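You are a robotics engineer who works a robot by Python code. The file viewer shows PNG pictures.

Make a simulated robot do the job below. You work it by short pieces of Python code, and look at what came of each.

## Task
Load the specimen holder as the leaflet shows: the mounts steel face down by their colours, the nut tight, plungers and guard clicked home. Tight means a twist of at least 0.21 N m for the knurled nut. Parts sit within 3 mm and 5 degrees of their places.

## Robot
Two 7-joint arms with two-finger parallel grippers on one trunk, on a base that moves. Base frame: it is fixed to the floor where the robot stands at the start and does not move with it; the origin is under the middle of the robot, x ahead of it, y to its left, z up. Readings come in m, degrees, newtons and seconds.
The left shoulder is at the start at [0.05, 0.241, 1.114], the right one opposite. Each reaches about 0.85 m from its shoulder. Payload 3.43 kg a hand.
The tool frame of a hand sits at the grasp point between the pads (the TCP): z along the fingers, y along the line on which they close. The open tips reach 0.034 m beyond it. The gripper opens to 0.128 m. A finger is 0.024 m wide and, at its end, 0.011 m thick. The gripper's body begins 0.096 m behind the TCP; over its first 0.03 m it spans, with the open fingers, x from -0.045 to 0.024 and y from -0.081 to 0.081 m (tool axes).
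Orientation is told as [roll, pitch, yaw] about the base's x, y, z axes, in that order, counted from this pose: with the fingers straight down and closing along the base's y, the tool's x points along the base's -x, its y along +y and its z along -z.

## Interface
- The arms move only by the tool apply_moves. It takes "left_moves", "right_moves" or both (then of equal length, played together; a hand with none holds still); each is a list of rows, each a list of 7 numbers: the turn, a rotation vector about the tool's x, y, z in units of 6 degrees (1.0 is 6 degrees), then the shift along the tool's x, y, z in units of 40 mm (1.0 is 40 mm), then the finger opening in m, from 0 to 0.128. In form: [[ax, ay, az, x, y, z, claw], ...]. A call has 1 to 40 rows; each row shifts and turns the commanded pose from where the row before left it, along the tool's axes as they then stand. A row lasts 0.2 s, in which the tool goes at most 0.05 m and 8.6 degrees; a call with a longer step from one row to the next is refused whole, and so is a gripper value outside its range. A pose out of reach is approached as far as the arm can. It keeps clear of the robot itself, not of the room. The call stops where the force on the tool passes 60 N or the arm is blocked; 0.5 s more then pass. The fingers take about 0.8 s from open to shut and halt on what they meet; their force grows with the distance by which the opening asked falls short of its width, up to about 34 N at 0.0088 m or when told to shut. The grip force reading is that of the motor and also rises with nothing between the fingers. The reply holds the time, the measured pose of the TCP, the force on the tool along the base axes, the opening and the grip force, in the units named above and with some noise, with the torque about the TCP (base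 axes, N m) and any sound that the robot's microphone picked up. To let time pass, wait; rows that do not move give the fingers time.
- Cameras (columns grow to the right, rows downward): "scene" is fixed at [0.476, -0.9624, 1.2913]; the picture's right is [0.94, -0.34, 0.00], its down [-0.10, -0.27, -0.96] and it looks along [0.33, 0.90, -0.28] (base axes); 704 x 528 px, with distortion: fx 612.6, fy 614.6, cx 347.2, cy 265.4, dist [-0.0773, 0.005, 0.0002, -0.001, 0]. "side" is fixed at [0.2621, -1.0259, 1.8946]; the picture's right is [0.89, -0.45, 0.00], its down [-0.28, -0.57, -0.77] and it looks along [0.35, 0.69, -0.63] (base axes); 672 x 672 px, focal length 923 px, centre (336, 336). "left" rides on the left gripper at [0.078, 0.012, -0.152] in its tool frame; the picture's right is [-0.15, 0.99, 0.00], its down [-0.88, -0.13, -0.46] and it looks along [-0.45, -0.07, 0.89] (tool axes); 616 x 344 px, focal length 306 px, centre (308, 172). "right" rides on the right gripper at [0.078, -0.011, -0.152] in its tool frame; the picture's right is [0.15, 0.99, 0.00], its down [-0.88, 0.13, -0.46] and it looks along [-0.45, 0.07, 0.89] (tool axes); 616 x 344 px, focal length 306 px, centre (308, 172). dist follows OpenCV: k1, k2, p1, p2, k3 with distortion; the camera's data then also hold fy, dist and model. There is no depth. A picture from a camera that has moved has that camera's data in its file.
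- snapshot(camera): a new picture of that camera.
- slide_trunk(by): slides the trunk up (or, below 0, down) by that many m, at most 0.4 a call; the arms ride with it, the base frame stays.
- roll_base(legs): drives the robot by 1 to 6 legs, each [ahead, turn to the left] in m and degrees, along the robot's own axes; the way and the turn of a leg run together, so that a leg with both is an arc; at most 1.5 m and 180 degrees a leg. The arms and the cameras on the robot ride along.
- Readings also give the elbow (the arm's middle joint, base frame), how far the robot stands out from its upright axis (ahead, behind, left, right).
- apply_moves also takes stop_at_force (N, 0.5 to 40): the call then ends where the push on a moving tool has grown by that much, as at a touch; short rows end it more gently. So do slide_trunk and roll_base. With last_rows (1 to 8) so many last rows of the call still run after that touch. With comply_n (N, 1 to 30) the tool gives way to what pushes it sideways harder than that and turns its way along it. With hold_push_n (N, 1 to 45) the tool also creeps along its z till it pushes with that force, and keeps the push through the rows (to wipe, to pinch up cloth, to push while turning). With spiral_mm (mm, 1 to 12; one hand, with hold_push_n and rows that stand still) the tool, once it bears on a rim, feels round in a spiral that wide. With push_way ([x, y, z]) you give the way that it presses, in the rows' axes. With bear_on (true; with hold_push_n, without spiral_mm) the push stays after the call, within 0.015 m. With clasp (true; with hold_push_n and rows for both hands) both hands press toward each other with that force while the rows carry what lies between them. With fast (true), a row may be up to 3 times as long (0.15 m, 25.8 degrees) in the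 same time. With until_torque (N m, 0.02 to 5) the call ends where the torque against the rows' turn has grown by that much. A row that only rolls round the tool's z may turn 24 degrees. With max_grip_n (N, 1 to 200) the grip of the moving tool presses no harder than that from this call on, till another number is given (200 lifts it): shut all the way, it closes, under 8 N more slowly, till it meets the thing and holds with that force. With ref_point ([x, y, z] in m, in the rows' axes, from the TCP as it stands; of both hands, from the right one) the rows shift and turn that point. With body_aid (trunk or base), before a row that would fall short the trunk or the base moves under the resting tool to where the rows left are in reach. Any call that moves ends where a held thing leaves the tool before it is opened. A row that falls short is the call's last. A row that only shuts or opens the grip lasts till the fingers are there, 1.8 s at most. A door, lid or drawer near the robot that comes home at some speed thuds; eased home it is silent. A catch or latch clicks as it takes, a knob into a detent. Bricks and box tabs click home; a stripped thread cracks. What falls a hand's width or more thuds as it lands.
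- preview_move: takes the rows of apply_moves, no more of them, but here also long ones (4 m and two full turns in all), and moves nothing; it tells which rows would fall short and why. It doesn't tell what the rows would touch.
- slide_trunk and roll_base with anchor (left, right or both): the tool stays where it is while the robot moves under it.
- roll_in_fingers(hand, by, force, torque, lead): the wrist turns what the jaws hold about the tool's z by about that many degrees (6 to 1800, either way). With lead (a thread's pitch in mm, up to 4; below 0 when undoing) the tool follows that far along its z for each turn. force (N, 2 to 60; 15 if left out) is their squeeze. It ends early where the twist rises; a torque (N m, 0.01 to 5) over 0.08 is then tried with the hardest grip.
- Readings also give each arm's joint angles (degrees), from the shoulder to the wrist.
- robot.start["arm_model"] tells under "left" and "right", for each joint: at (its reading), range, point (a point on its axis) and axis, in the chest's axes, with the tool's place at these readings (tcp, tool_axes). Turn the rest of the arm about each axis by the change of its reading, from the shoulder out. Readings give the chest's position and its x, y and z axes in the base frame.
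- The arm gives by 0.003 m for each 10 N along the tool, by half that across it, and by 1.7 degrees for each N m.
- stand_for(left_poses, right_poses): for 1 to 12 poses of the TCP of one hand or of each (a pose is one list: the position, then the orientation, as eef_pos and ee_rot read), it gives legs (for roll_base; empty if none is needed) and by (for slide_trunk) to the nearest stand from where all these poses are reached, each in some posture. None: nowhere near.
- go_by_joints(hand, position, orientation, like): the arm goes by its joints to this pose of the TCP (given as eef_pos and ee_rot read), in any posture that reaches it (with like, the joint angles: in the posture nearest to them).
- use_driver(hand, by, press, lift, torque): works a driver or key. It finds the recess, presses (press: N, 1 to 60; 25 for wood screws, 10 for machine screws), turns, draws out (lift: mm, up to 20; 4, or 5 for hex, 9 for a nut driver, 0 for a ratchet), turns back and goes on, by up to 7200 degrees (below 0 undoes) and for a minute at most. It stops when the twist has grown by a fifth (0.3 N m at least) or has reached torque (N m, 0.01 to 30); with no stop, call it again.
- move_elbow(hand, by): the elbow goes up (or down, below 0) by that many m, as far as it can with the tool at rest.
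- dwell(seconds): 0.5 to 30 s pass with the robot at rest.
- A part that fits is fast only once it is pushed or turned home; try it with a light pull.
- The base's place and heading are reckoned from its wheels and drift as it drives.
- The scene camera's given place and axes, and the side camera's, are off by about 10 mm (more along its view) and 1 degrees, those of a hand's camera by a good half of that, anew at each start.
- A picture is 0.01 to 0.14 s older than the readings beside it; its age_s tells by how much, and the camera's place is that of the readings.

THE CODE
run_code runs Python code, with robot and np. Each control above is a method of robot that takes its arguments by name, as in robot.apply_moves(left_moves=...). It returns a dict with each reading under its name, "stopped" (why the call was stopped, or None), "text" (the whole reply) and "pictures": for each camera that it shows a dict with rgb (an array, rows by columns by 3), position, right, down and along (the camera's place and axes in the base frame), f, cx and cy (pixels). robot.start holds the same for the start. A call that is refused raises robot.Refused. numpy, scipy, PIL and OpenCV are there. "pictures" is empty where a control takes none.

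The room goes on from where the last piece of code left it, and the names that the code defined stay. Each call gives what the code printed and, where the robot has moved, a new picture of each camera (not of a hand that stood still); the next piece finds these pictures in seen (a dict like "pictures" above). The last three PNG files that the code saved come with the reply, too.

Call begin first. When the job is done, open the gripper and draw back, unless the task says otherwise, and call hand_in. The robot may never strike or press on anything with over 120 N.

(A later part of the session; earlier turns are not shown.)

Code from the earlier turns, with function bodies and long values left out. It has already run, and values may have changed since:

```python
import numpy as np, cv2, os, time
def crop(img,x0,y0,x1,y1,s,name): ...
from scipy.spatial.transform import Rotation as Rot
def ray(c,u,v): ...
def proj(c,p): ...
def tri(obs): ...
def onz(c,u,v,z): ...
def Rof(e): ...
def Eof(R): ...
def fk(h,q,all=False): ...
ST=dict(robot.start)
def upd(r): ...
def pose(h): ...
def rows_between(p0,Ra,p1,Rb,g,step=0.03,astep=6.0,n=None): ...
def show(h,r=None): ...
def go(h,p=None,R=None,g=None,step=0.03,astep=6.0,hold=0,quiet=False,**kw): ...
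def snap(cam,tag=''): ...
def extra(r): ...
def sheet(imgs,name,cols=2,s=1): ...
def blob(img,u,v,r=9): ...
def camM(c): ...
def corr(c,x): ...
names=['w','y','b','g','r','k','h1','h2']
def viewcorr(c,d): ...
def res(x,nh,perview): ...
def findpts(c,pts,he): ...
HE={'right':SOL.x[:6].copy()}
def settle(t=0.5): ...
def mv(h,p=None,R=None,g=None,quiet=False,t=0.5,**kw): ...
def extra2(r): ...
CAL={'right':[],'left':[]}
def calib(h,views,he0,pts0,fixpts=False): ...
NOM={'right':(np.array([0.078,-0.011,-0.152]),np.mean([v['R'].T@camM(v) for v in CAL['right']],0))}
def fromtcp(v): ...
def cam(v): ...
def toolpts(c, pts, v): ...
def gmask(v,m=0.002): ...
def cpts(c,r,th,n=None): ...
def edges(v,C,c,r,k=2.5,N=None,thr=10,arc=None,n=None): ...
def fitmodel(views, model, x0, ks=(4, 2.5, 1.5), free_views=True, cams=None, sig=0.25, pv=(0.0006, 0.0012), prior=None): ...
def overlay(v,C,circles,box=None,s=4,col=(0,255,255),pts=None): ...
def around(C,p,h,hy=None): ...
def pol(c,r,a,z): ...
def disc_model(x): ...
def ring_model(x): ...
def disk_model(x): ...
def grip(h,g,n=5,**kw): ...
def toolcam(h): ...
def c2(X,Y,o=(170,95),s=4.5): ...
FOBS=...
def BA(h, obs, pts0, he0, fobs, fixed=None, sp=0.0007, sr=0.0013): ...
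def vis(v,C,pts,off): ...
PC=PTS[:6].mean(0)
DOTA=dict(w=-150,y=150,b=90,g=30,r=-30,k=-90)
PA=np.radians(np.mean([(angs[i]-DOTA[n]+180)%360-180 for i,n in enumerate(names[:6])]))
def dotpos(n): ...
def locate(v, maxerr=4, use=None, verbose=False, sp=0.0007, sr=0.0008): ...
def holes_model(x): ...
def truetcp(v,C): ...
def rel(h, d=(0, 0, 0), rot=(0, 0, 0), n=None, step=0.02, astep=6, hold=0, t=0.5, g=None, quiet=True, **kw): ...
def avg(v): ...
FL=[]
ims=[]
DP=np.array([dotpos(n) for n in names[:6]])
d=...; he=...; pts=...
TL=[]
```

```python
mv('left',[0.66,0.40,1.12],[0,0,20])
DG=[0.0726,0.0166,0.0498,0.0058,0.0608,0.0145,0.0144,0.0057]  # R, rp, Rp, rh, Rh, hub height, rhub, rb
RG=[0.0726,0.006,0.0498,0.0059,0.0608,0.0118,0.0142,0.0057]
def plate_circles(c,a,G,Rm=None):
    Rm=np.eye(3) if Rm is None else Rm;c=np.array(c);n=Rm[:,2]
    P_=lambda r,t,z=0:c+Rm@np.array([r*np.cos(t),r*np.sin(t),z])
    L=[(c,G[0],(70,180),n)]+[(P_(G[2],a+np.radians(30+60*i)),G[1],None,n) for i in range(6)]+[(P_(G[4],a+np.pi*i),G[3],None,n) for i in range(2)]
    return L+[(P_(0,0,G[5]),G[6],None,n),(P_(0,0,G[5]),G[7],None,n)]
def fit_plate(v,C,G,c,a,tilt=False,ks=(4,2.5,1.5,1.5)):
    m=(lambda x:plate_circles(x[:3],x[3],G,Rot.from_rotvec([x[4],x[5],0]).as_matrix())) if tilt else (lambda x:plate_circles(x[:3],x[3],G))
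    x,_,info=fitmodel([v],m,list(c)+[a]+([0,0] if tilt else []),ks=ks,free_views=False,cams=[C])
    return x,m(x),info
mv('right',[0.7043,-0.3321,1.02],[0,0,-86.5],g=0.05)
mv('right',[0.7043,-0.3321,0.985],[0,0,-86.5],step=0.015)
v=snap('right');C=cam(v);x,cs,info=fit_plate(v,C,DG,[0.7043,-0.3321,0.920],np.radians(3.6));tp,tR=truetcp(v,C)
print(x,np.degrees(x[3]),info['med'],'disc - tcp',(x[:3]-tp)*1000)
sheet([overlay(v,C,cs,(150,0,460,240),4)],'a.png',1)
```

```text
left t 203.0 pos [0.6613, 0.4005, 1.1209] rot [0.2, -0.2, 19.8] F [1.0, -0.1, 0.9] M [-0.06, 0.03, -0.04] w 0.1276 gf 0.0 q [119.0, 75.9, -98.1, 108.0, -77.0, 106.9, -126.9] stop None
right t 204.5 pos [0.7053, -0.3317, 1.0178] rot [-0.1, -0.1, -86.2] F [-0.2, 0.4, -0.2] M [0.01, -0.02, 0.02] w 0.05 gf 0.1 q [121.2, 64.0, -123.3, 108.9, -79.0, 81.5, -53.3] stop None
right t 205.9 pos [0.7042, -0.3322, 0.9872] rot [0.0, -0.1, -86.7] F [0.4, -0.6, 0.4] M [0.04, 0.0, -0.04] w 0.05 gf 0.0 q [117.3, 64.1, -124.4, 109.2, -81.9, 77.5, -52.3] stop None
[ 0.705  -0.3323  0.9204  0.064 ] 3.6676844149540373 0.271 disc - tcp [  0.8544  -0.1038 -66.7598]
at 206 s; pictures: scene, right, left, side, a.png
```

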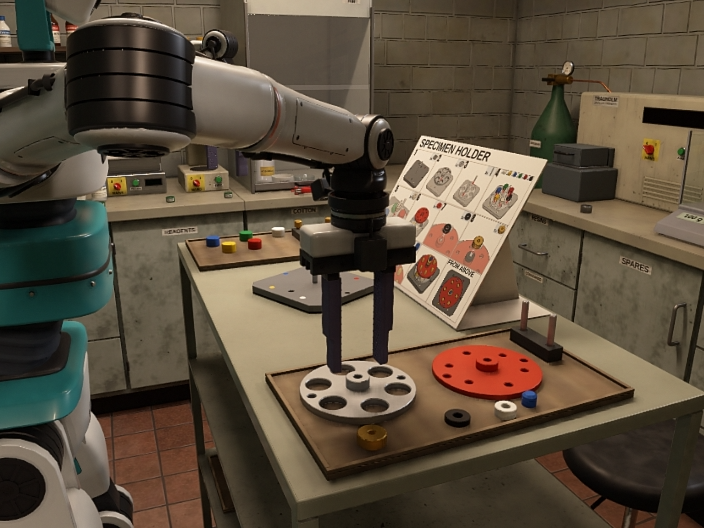

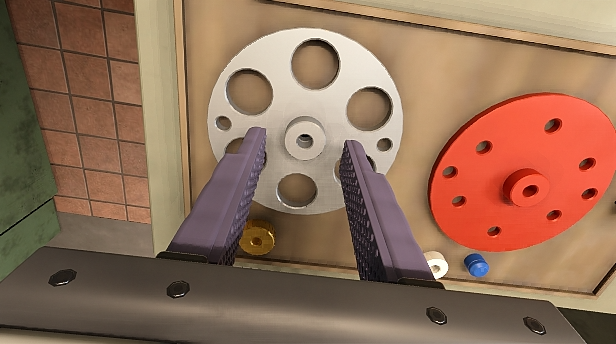

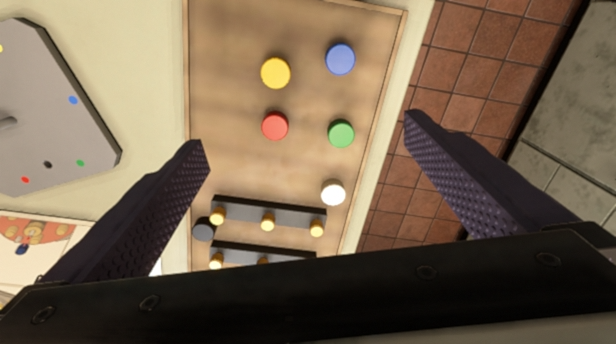

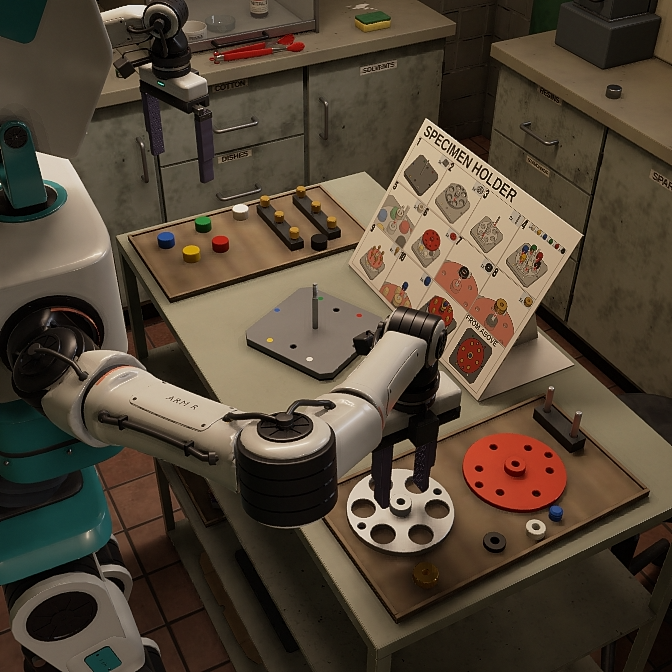

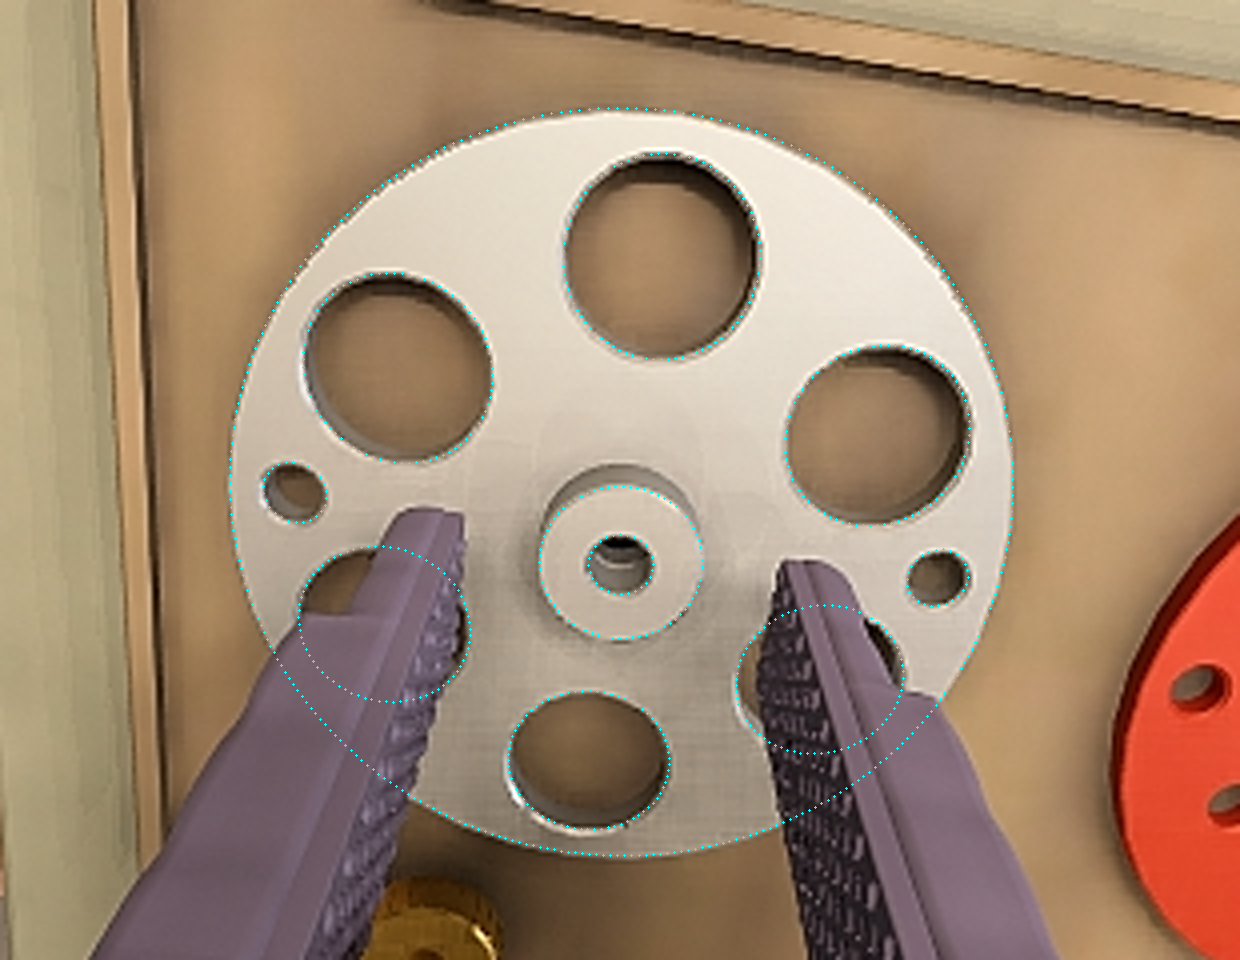

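```python
rel('right',[0.0008,0,-0.025],step=0.01,quiet=False,stop_at_force=4)
r=rel('right',[0,0,-0.012],step=0.001,quiet=False,stop_at_force=3)
v=snap('right');C=cam(v);x,cs,info=fit_plate(v,C,DG,x[:3],x[3]);tp,tR=truetcp(v,C)
print(x,np.degrees(x[3]),info['med'],'disc - tcp',(x[:3]-tp)*1000)
```

```text
right t 207.8 pos [0.7045, -0.3326, 0.9629] rot [0.0, -0.1, -86.7] F [-0.5, 1.0, -0.9] M [0.02, -0.01, 0.02] w 0.05 gf 0.1 q [114.1, 63.7, -125.1, 108.7, -84.1, 74.3, -52.0] stop None
   >> stopped in row 9 (right hand): the force on the tool changed by as much as was asked; the commanded pose now lies on the row's line, as far along as the tool got
right t 210.5 pos [0.7069, -0.3322, 0.9565] rot [0.0, -0.1, -86.7] F [-0.4, 0.0, -0.4] M [-0.01, -0.04, -0.02] w 0.05 gf 0.2 q [113.3, 63.4, -125.2, 108.6, -84.5, 73.6, -51.8] stop stopped in row 9 (right hand): the force on the tool changed by as much as was asked; the commanded pose now lies on the row's line, as far along as the tool got
[ 0.7057 -0.3325  0.9195  0.0646] 3.7002915968214056 0.338 disc - tcp [ -0.4852  -0.4616 -37.4885]
at 210 s; pictures: scene, right, side
```

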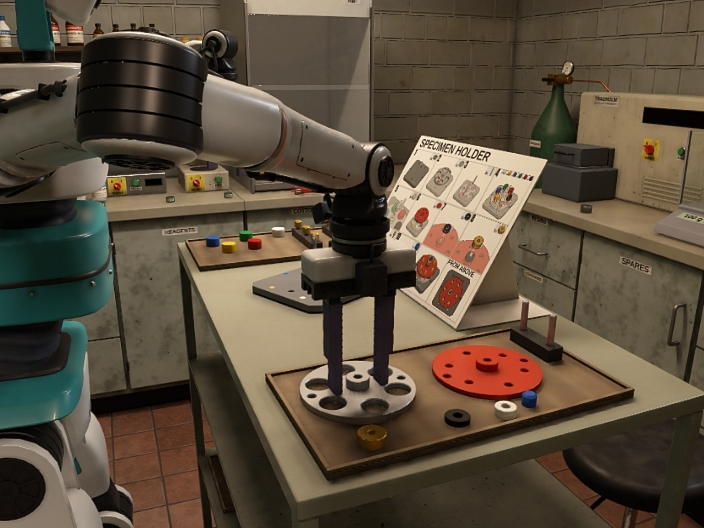

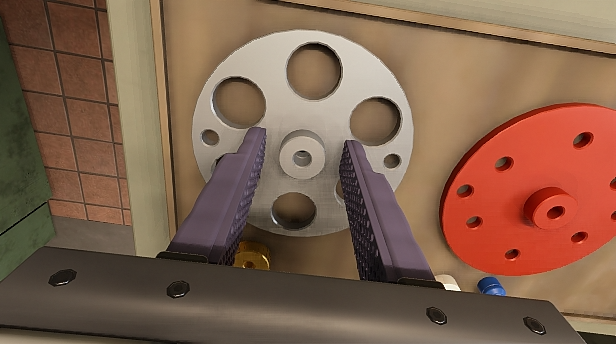

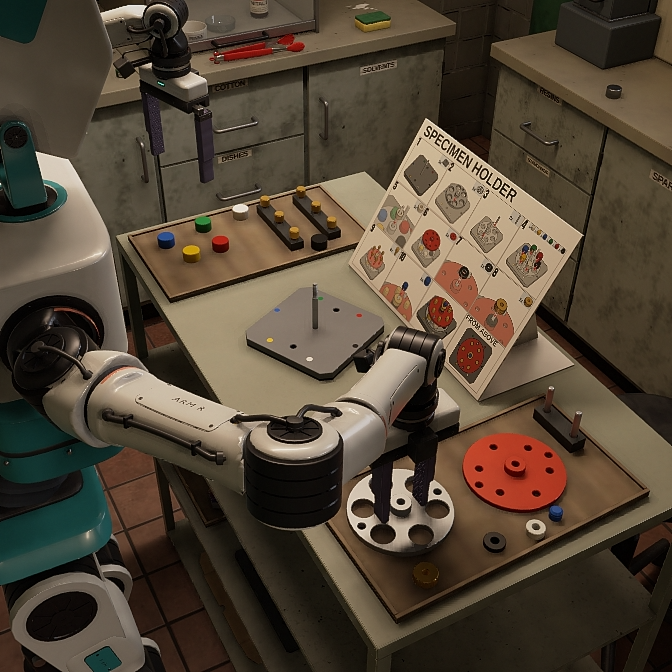

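```python
for i in range(5):
    rel('right',[0,0,-0.001],t=0.7)
    v=snap('right');C=cam(v);x,cs,info=fit_plate(v,C,DG,x[:3],x[3],ks=(2.5,1.5));tp,tR=truetcp(v,C)
    print(ST['right_eef_pos'],ST['right_contact_force'],(x[:3]-tp)*1000,info['med'])
    if ST['right_contact_force'][2]>3: break
```

```text
[0.7068, -0.3322, 0.9564] [0.3, -0.4, 2.6] [ -0.415   -0.3523 -37.1405] 0.326
[0.7068, -0.3322, 0.9564] [0.0, 1.5, 4.4] [ -0.3745  -0.3008 -37.0915] 0.336
at 213 s; pictures: scene, side
```

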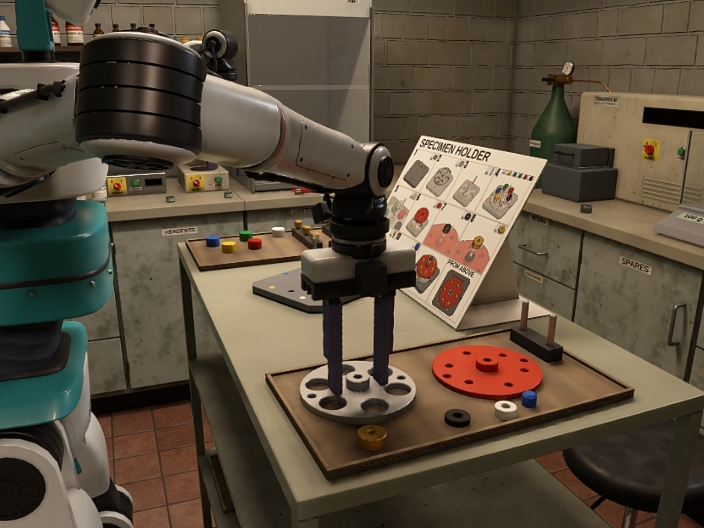

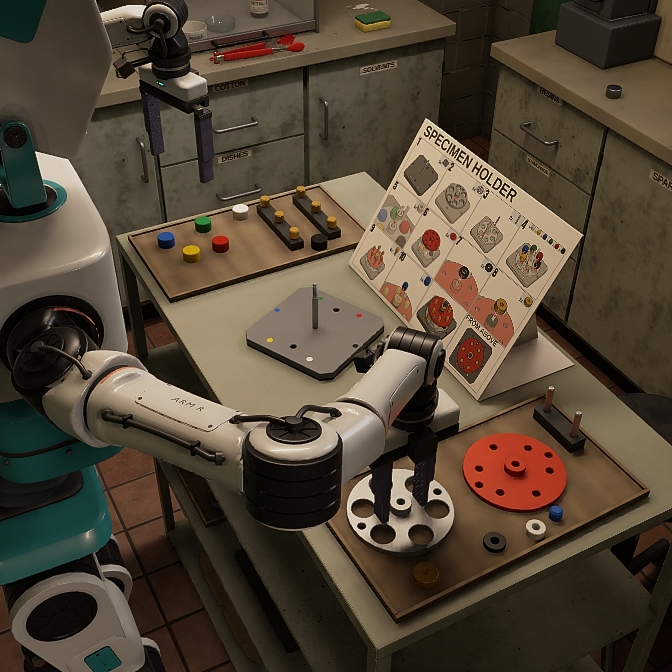

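```python
TIP=0.037
rel('right',[0,0,0.0032],quiet=False)
grip('right',0.0,n=6)
rel('right',[0,0,0.02],step=0.005,quiet=False)
v=snap('right');C=cam(v);tp,tR=truetcp(v,C);xh,cs,info=fit_plate(v,C,DG,tp+[0,0,-0.038],x[3],tilt=True)
print(xh,np.degrees(xh[3:]),info['med'],'disc in tool',tR.T@(xh[:3]-tp)*1000,Eof(tR))
sheet([overlay(v,C,cs,(150,0,460,260),4)],'a.png',1)
```

```text
right t 213.7 pos [0.7058, -0.3322, 0.9581] rot [-0.1, -0.1, -86.7] F [0.3, -0.2, -0.2] M [-0.06, 0.0, 0.0] w 0.0498 gf 0.0 q [113.4, 63.6, -125.0, 108.7, -84.5, 73.9, -51.9] stop None
right t 215.9 pos [0.7056, -0.3322, 0.9581] rot [-0.1, -0.1, -86.7] F [-0.1, -0.2, 0.8] M [0.01, 0.02, 0.0] w 0.0296 gf 34.5 q [113.4, 63.6, -125.0, 108.7, -84.5, 73.9, -51.8] stop None
right t 217.8 pos [0.7061, -0.3325, 0.977] rot [-0.2, 0.1, -86.8] F [0.4, -0.1, -8.8] M [-0.01, -0.01, 0.0] w 0.0296 gf 33.5 q [115.3, 64.1, -123.6, 109.0, -83.0, 76.8, -52.1] stop None
[ 0.7056 -0.3322  0.9393  0.0609 -0.002   0.0063] [ 3.4909 -0.1153  0.3625] 0.348 disc in tool [ 0.1047  0.4649 38.1667] [ -0.1803   0.1051 -86.7806]
at 218 s; pictures: scene, right, side, a.png
```

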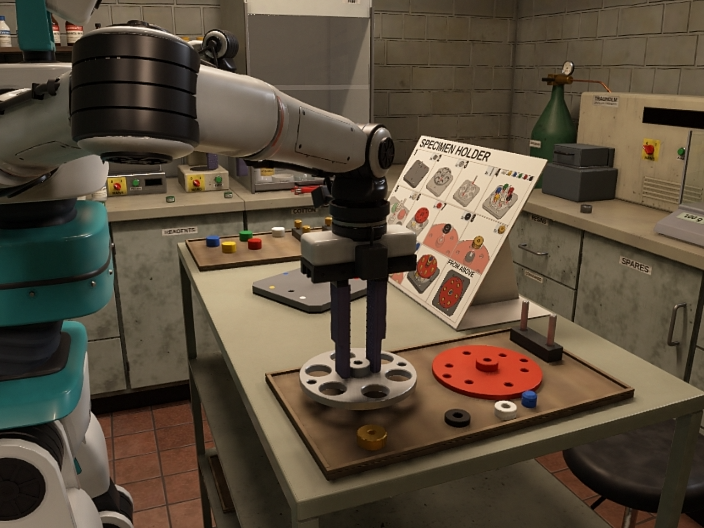

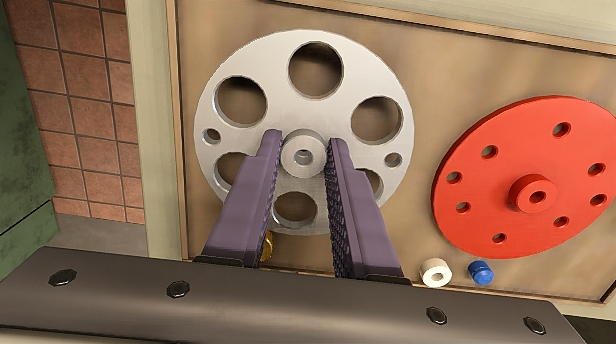

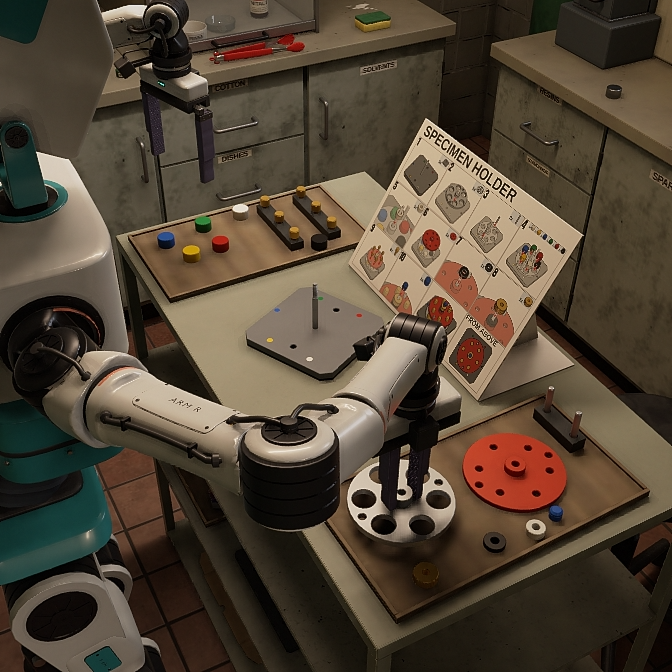

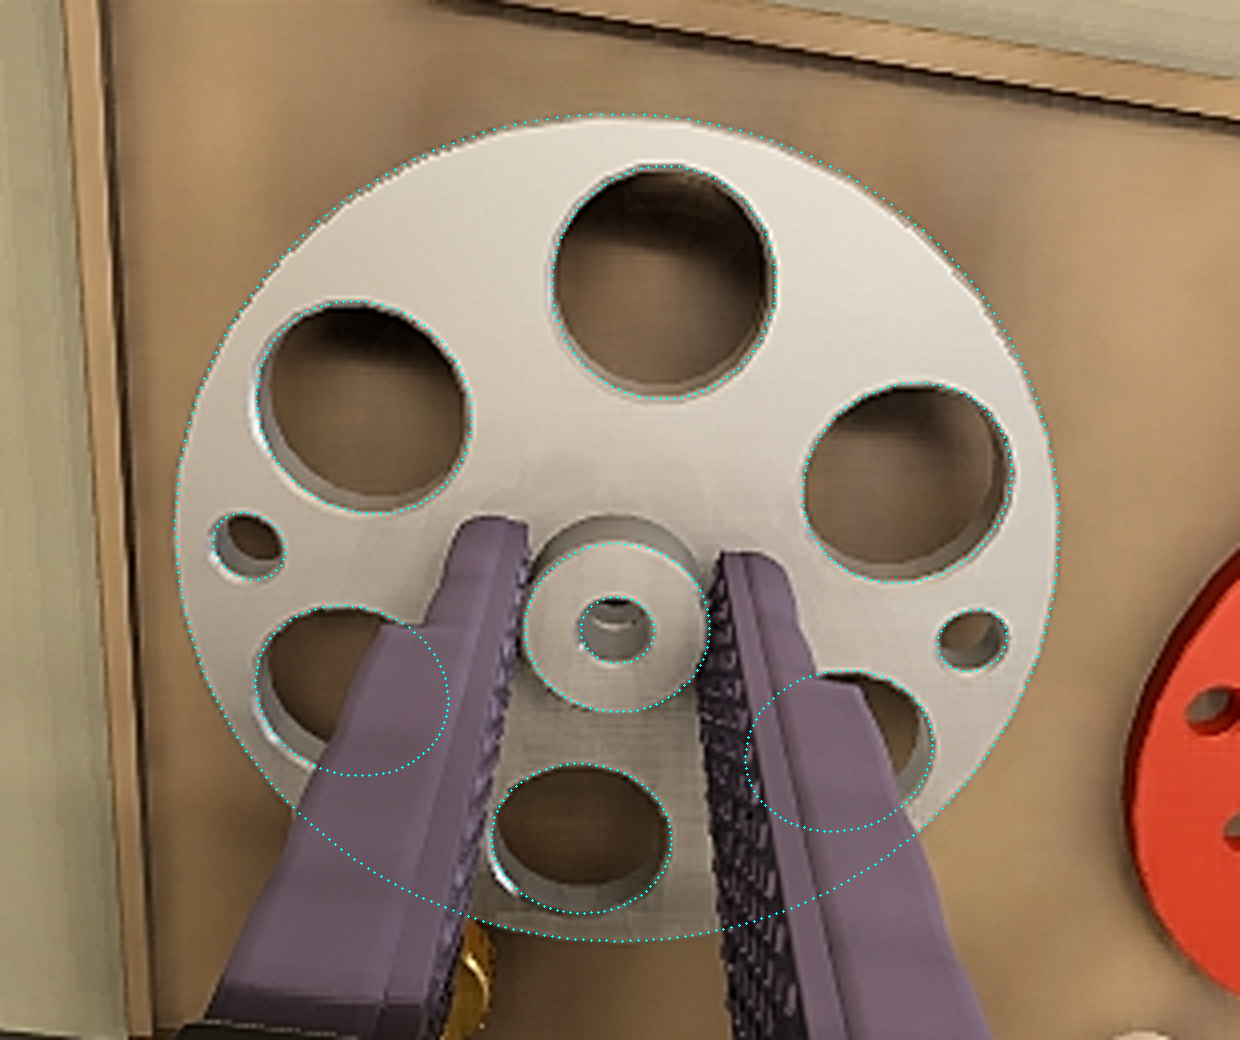

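```python
OFF=tR.T@(xh[:3]-tp);dA=np.degrees(xh[3])-Eof(tR)[2];YAW=np.degrees(PA)-dA;print(OFF,YAW)
rel('right',[0,0,0.105],step=0.012)
Rt=Rof([0,0,YAW]);pt=np.r_[PC[:2]-(Rt@OFF)[:2],1.085]
mv('right',pt,Rt,step=0.018)
pt[2]=1.072
mv('right',pt,Rt,step=0.005)
v=snap('right');C=cam(v);tp,tR=truetcp(v,C);xh,cs,info=fit_plate(v,C,DG,tp+tR@OFF,PA,tilt=True)
print(xh,np.degrees(xh[3:]),info['med'],'disc in tool',tR.T@(xh[:3]-tp)*1000,Eof(tR),'err',(xh[:3]-PC)*1000)
C2,n=locate(v,verbose=True)
sheet([overlay(v,C,cs,(150,0,460,260),4,pts=[dotpos(n) for n in DOTA])],'a.png',1)
crop(snap('scene')['rgb'],240,170,400,320,6,'b.png')
```

```text
[0.0001 0.0005 0.0382] -61.85079994455997
right t 226.0 pos [0.7682, 0.0742, 1.0843] rot [0.1, -0.1, -62.0] F [0.3, 0.3, -9.1] M [0.0, 0.01, -0.06] w 0.0296 gf 34.1 q [111.2, -5.8, -104.6, 61.4, -63.6, 86.2, -54.2] stop None
right t 228.1 pos [0.767, 0.0742, 1.075] rot [0.1, 0.0, -62.0] F [0.3, -0.1, -9.2] M [0.03, 0.03, 0.0] w 0.0296 gf 34.0 q [110.4, -5.4, -105.1, 62.6, -64.3, 85.0, -53.5] stop None
[ 0.7671  0.0746  1.0374  0.4975  0.005  -0.0086] [28.5048  0.2852 -0.491 ] 0.325 disc in tool [ 0.1661  0.5225 37.4803] [  0.0654   0.0137 -61.9889] err [ -0.6575   0.4057 117.6521]
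w [-2.42 -0.8 ] 2.05
b [0.46 0.08] 1.06
g [ 0.41 -1.98] 1.13
dots ['b', 'g'] shift mm [-0.2422 -0.3874  0.7765] res 1.5775195046857107
at 228 s; pictures: scene, right, side, a.png, b.png
```

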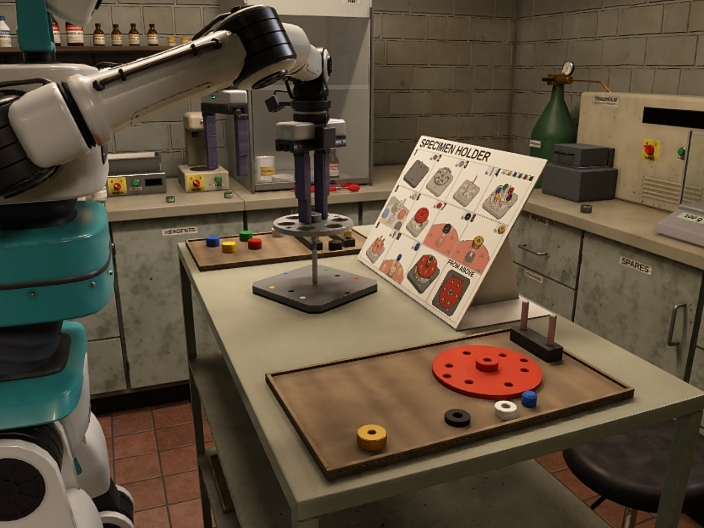

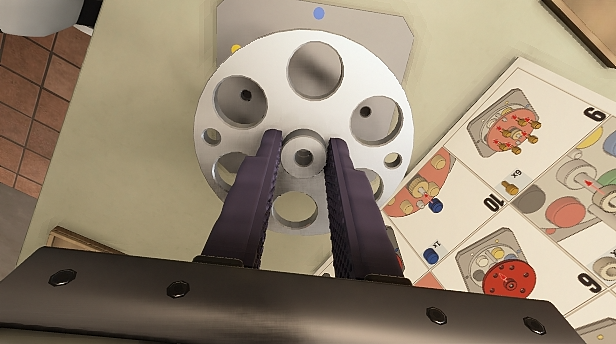

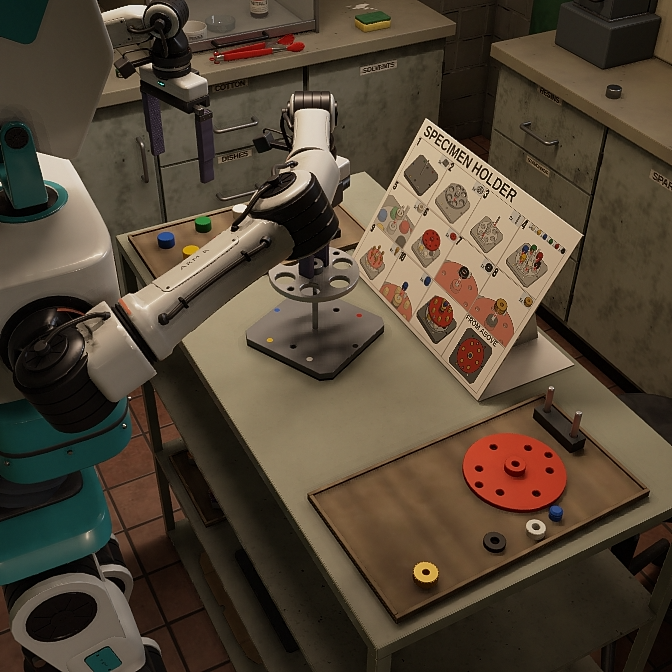

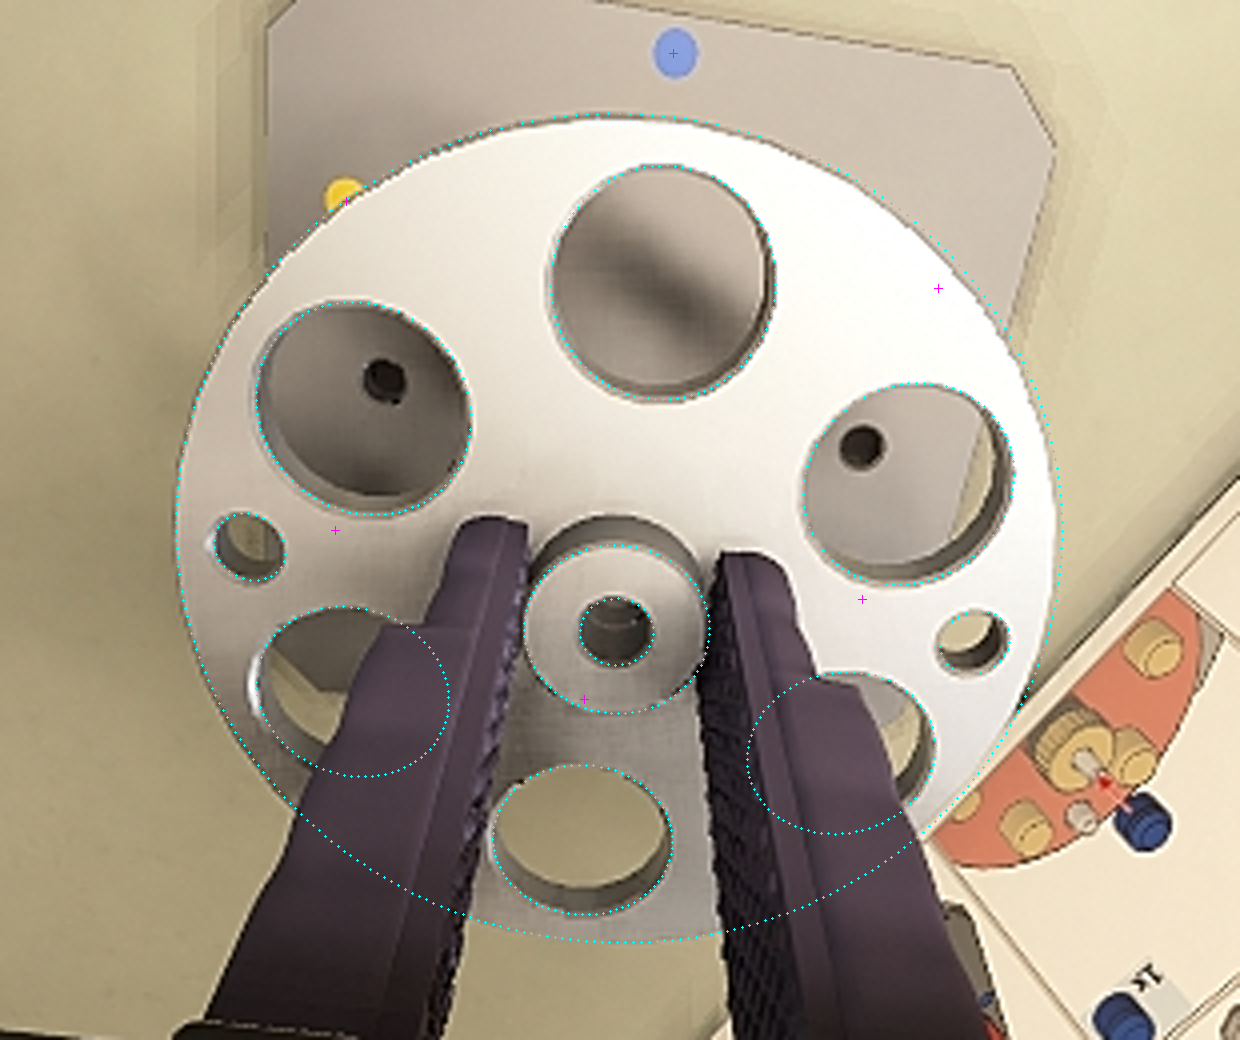

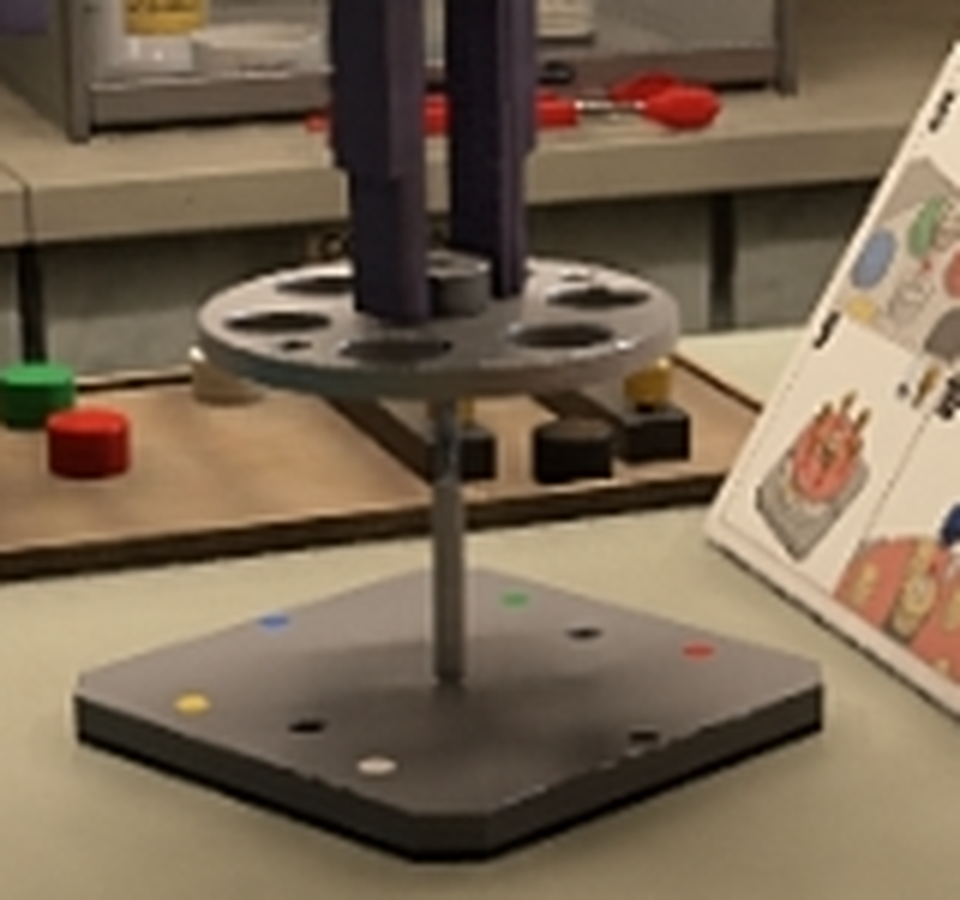

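```python
rel('right',[0.0005,-0.0002,-0.012],step=0.004,quiet=False,stop_at_force=4)
r=rel('right',[0,0,-0.025],step=0.0015,quiet=False,stop_at_force=4)
if not r['stopped']:
    r=rel('right',[0,0,-0.03],step=0.0015,quiet=False,stop_at_force=4)
v=snap('right');C,n=locate(v,verbose=True,use='byg');tp,tR=truetcp(v,C);xh,cs,info=fit_plate(v,C,DG,tp+tR@OFF,PA,tilt=True)
print(xh,np.degrees(xh[3:]),info['med'],'disc in tool',tR.T@(xh[:3]-tp)*1000,Eof(tR),'err',(xh[:3]-PC)*1000)
sheet([overlay(v,C,cs,(150,0,460,260),4,pts=[dotpos(n) for n in DOTA])],'a.png',1)
```

```text
right t 229.9 pos [0.7683, 0.0719, 1.062] rot [0.1, 0.0, -62.0] F [0.0, -0.5, -9.3] M [-0.02, 0.03, 0.01] w 0.0296 gf 33.6 q [109.3, -5.1, -105.8, 63.2, -65.0, 83.8, -53.3] stop None
right t 234.3 pos [0.7665, 0.0733, 1.0365] rot [0.1, 0.0, -62.0] F [-0.4, -0.3, -9.4] M [0.0, 0.0, 0.0] w 0.0296 gf 34.4 q [107.0, -5.2, -107.0, 64.2, -66.6, 81.4, -52.6] stop None
   >> stopped in row 12 (right hand): the force on the tool changed by as much as was asked; the commanded pose now lies on the row's line, as far along as the tool got
right t 237.8 pos [0.7672, 0.0736, 1.0219] rot [0.3, -0.1, -62.0] F [2.4, 2.7, -10.3] M [0.08, -0.08, 0.0] w 0.0296 gf 34.0 q [105.7, -5.1, -107.8, 65.0, -67.7, 79.8, -52.0] stop stopped in row 12 (right hand): the force on the tool changed by as much as was asked; the commanded pose now lies on the row's line, as far along as the tool got
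b [-0.69 -0.25] 1.06
y [-1.03 -0.98] 0.92
g [ 1.88 -2.  ] 0.48
dots ['b', 'y'] shift mm [ 0.6426  0.0476 -0.1354] res 0.4208850640765505
[ 0.768   0.0742  0.9843  0.4977  0.0052 -0.0121] [28.5187  0.2983 -0.6949] 0.312 disc in tool [ 0.0566  0.5677 37.4438] [  0.2929  -0.0493 -61.9832] err [ 0.3234 -0.0273 64.5311]
at 238 s; pictures: scene, right, side, a.png
```

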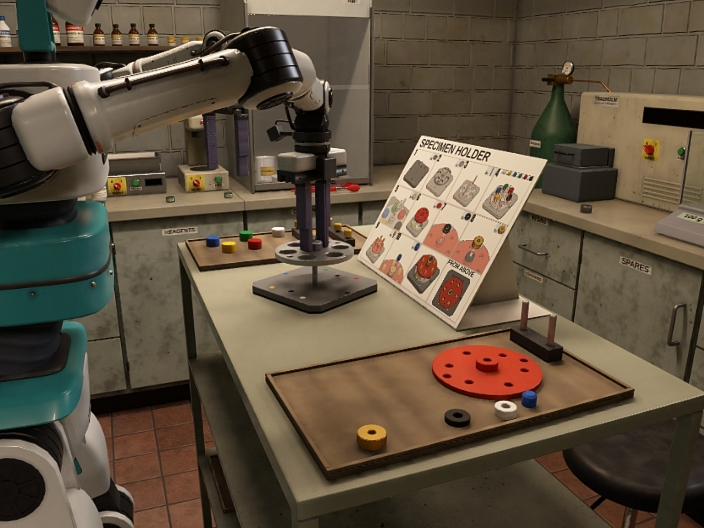

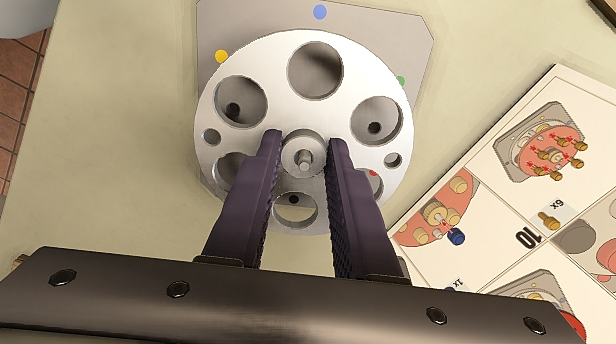

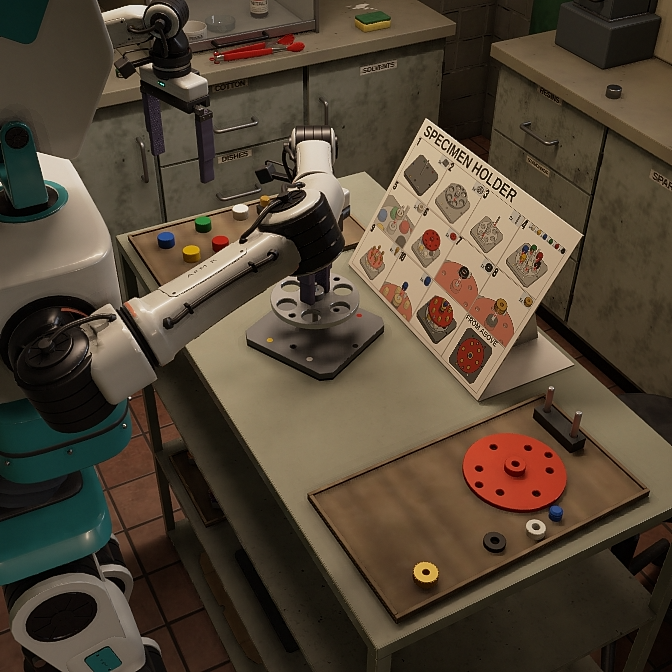

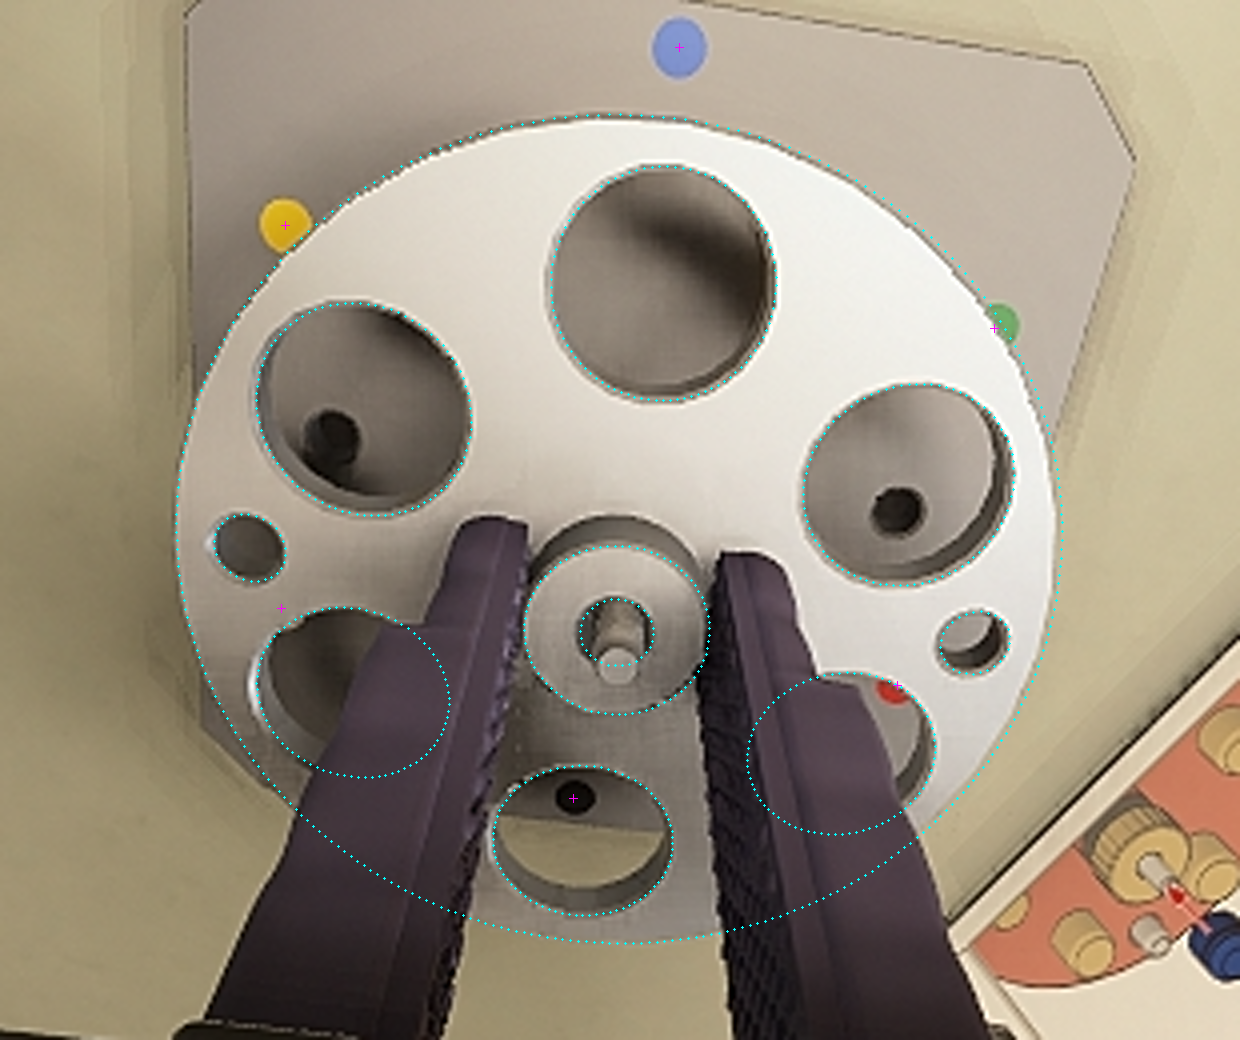

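```python
def F(h): return np.array(ST[h+'_contact_force'],float)
def slide_down(h,dist,step,F0,fz=4,gain=0.00017,stop=7,rowstep=0.0015,verbose=True):
    done=0
    while done<dist-1e-6:
        f=F(h)-F0;lat=np.where(np.abs(f[:2])>1.0,f[:2]*gain,0);d=min(step,dist-done)
        r=rel(h,[lat[0],lat[1],-d],step=rowstep,stop_at_force=stop,t=0.7);done+=d;f=F(h)-F0
        if verbose: print(round(done,4),ST[h+'_eef_pos'],np.round(f,1),ST[h+'_moment'],ST[h+'_grip_width'])
        if f[2]>fz or r['stopped']: return True
    return False
W0=np.array([0,0,-9.2])
slide_down('right',0.048,0.006,W0)
v=snap('right');C,n=locate(v,verbose=True);tp,tR=truetcp(v,C);xh,cs,info=fit_plate(v,C,DG,tp+tR@OFF,PA,tilt=True)
print(xh,np.degrees(xh[3:]),info['med'],'disc in tool',tR.T@(xh[:3]-tp)*1000,Eof(tR),'err',(xh[:3]-PC)*1000,np.degrees(xh[3]-PA))
sheet([overlay(v,C,cs,(150,0,460,260),4,pts=[dotpos(n) for n in DOTA])],'a.png',1)
```

```text
0.006 [0.7675, 0.0735, 1.0163] [2.  1.5 0.7] [0.08, -0.03, 0.02] 0.0296
0.012 [0.7683, 0.0753, 1.0095] [ 0.1  0.7 -0.2] [0.01, 0.01, 0.0] 0.0296
0.018 [0.7698, 0.073, 1.0041] [-0.3  2.5 -0.3] [0.03, -0.02, 0.01] 0.0296
0.024 [0.7688, 0.0747, 0.9992] [-0.1  0.3 -0.8] [0.03, 0.0, 0.03] 0.0296
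0.03 [0.7679, 0.0737, 0.9929] [0.8 0.7 0.3] [0.05, 0.0, 0.01] 0.0296
0.036 [0.7682, 0.0734, 0.9852] [-0.3 -0.9 -0.2] [0.01, -0.02, -0.03] 0.0296
0.042 [0.7683, 0.0739, 0.9803] [ 0.1  0.  -0.5] [0.01, 0.01, 0.03] 0.0296
0.048 [0.7688, 0.0736, 0.9745] [0.8 2.6 0.8] [0.05, -0.01, 0.01] 0.0296
y [0.99 0.64] 1.06
b [0.5  0.96] 1.05
g [0.11 0.41] 1.06
dots ['y', 'b', 'g'] shift mm [-0.5388  0.1738  0.6487] res 0.051885888114526324
[ 0.7679  0.0742  0.9375  0.4963  0.0057 -0.0064] [28.4345  0.3279 -0.3667] 0.383 disc in tool [-0.01    0.5098 37.7182] [  0.1648  -0.1043 -61.9888] err [ 0.1491  0.0216 17.7373] 0.013734162386434295
at 254 s; pictures: scene, right, side, a.png
```

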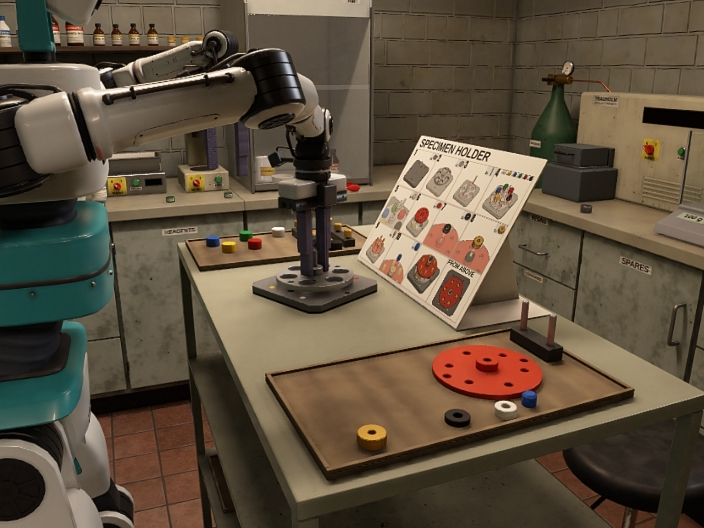

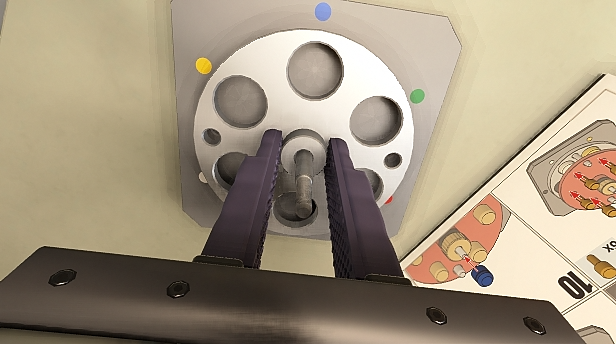

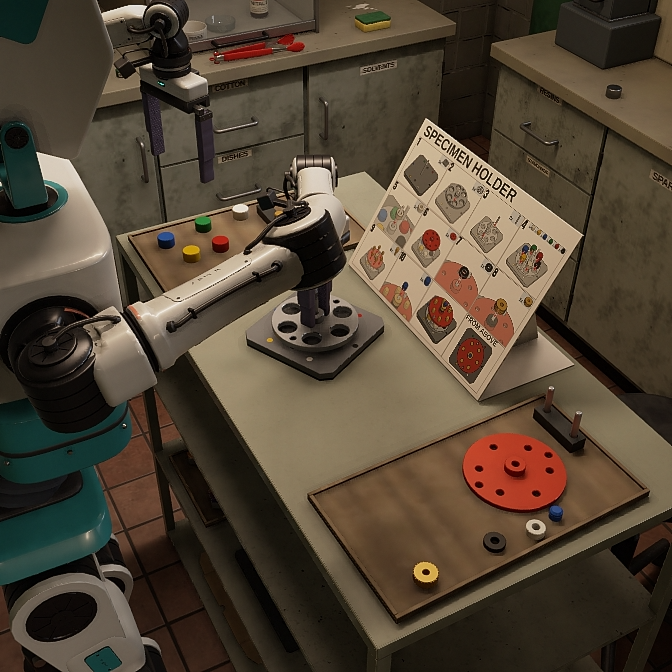

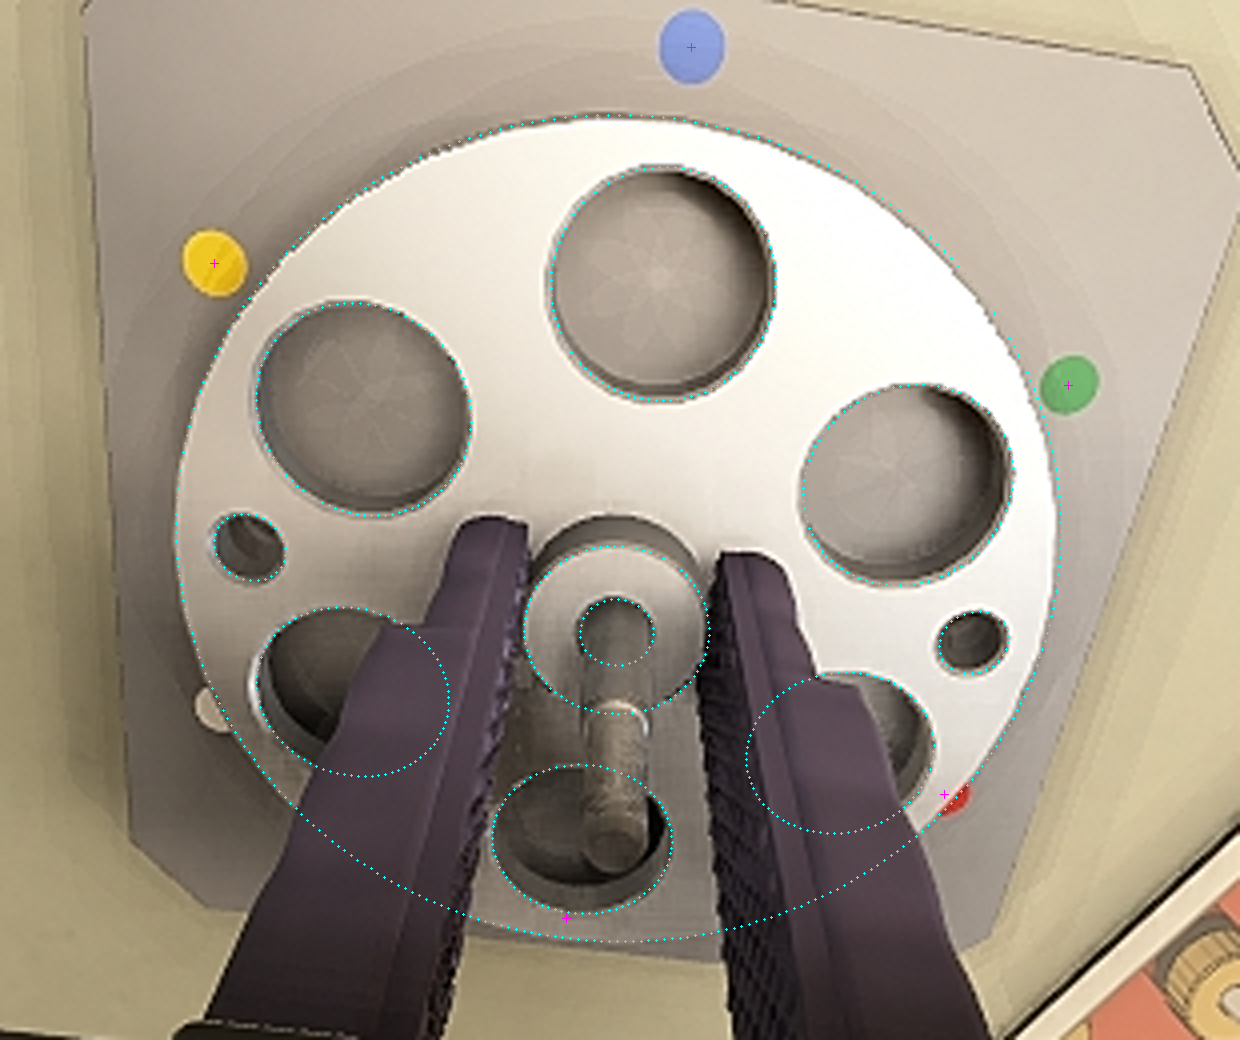

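```python
slide_down('right',0.016,0.002,W0,fz=8,stop=12,rowstep=0.001)
grip('right',0.05)
rel('right',[0,0,0.10],step=0.015,quiet=False)
grip('right',0.128)
v=snap('right');C,n=locate(v,verbose=True);xh,cs,info=fit_plate(v,C,DG,PC+[0,0,0.010],PA,tilt=False)
print(xh,info['med'],'err',(xh[:3]-PC)*1000,np.degrees(xh[3]-PA))
sheet([overlay(v,C,cs,(190,0,430,210),5,pts=[dotpos(n) for n in DOTA])],'a.png',1)
```

```text
0.002 [0.7679, 0.0741, 0.974] [ 1.4 -0.2 -0.5] [-0.02, -0.02, 0.01] 0.0296
0.004 [0.7674, 0.0746, 0.9716] [ 0.3  0.  -0.1] [0.06, 0.01, 0.02] 0.0296
0.006 [0.7673, 0.0744, 0.9678] [ 1.1  0.4 -0.7] [0.0, -0.03, 0.05] 0.0296
0.008 [0.7684, 0.074, 0.9667] [ 1.5 -0.4  1.5] [-0.04, 0.1, 0.0] 0.0296
0.01 [0.7684, 0.074, 0.9667] [ 0.6 -1.6  6.5] [-0.05, 0.1, -0.01] 0.0296
0.012 [0.7684, 0.074, 0.9667] [ 0.4  2.  11. ] [-0.07, 0.13, 0.01] 0.0296
right t 266.8 pos [0.7683, 0.0737, 0.9665] rot [0.0, -0.1, -62.0] F [0.3, 1.3, -0.3] M [-0.02, 0.0, 0.03] w 0.0496 gf 0.0 q [100.0, -6.2, -110.7, 64.1, -71.1, 75.3, -51.7] stop None
right t 269.1 pos [0.77, 0.0745, 1.0617] rot [0.1, -0.1, -62.0] F [0.6, 0.3, 0.1] M [-0.01, -0.01, -0.03] w 0.0496 gf 0.0 q [108.3, -5.6, -104.4, 61.9, -66.4, 85.0, -53.5] stop None
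right t 271.5 pos [0.7699, 0.0745, 1.0616] rot [0.1, -0.1, -62.0] F [0.1, 0.1, 0.3] M [0.0, -0.02, 0.03] w 0.1278 gf 0.2 q [108.2, -5.6, -104.4, 61.9, -66.4, 84.9, -53.5] stop None
w [0.39 1.14] 1.09
y [0.6  1.58] 1.1
b [0.21 1.88] 1.04
g [-0.09  1.51] 1.05
r [-0.08  0.99] 1.01
k [0.19 0.92] 1.0
dots ['w', 'y', 'b', 'g', 'r', 'k'] shift mm [-0.9251  0.9206  0.5066] res 0.08016068445840575
[0.7678 0.0747 0.9287 0.4956] 0.242 err [0.1223 0.469  8.974 ] -0.024415139878741048
at 272 s; pictures: scene, right, side, a.png
```

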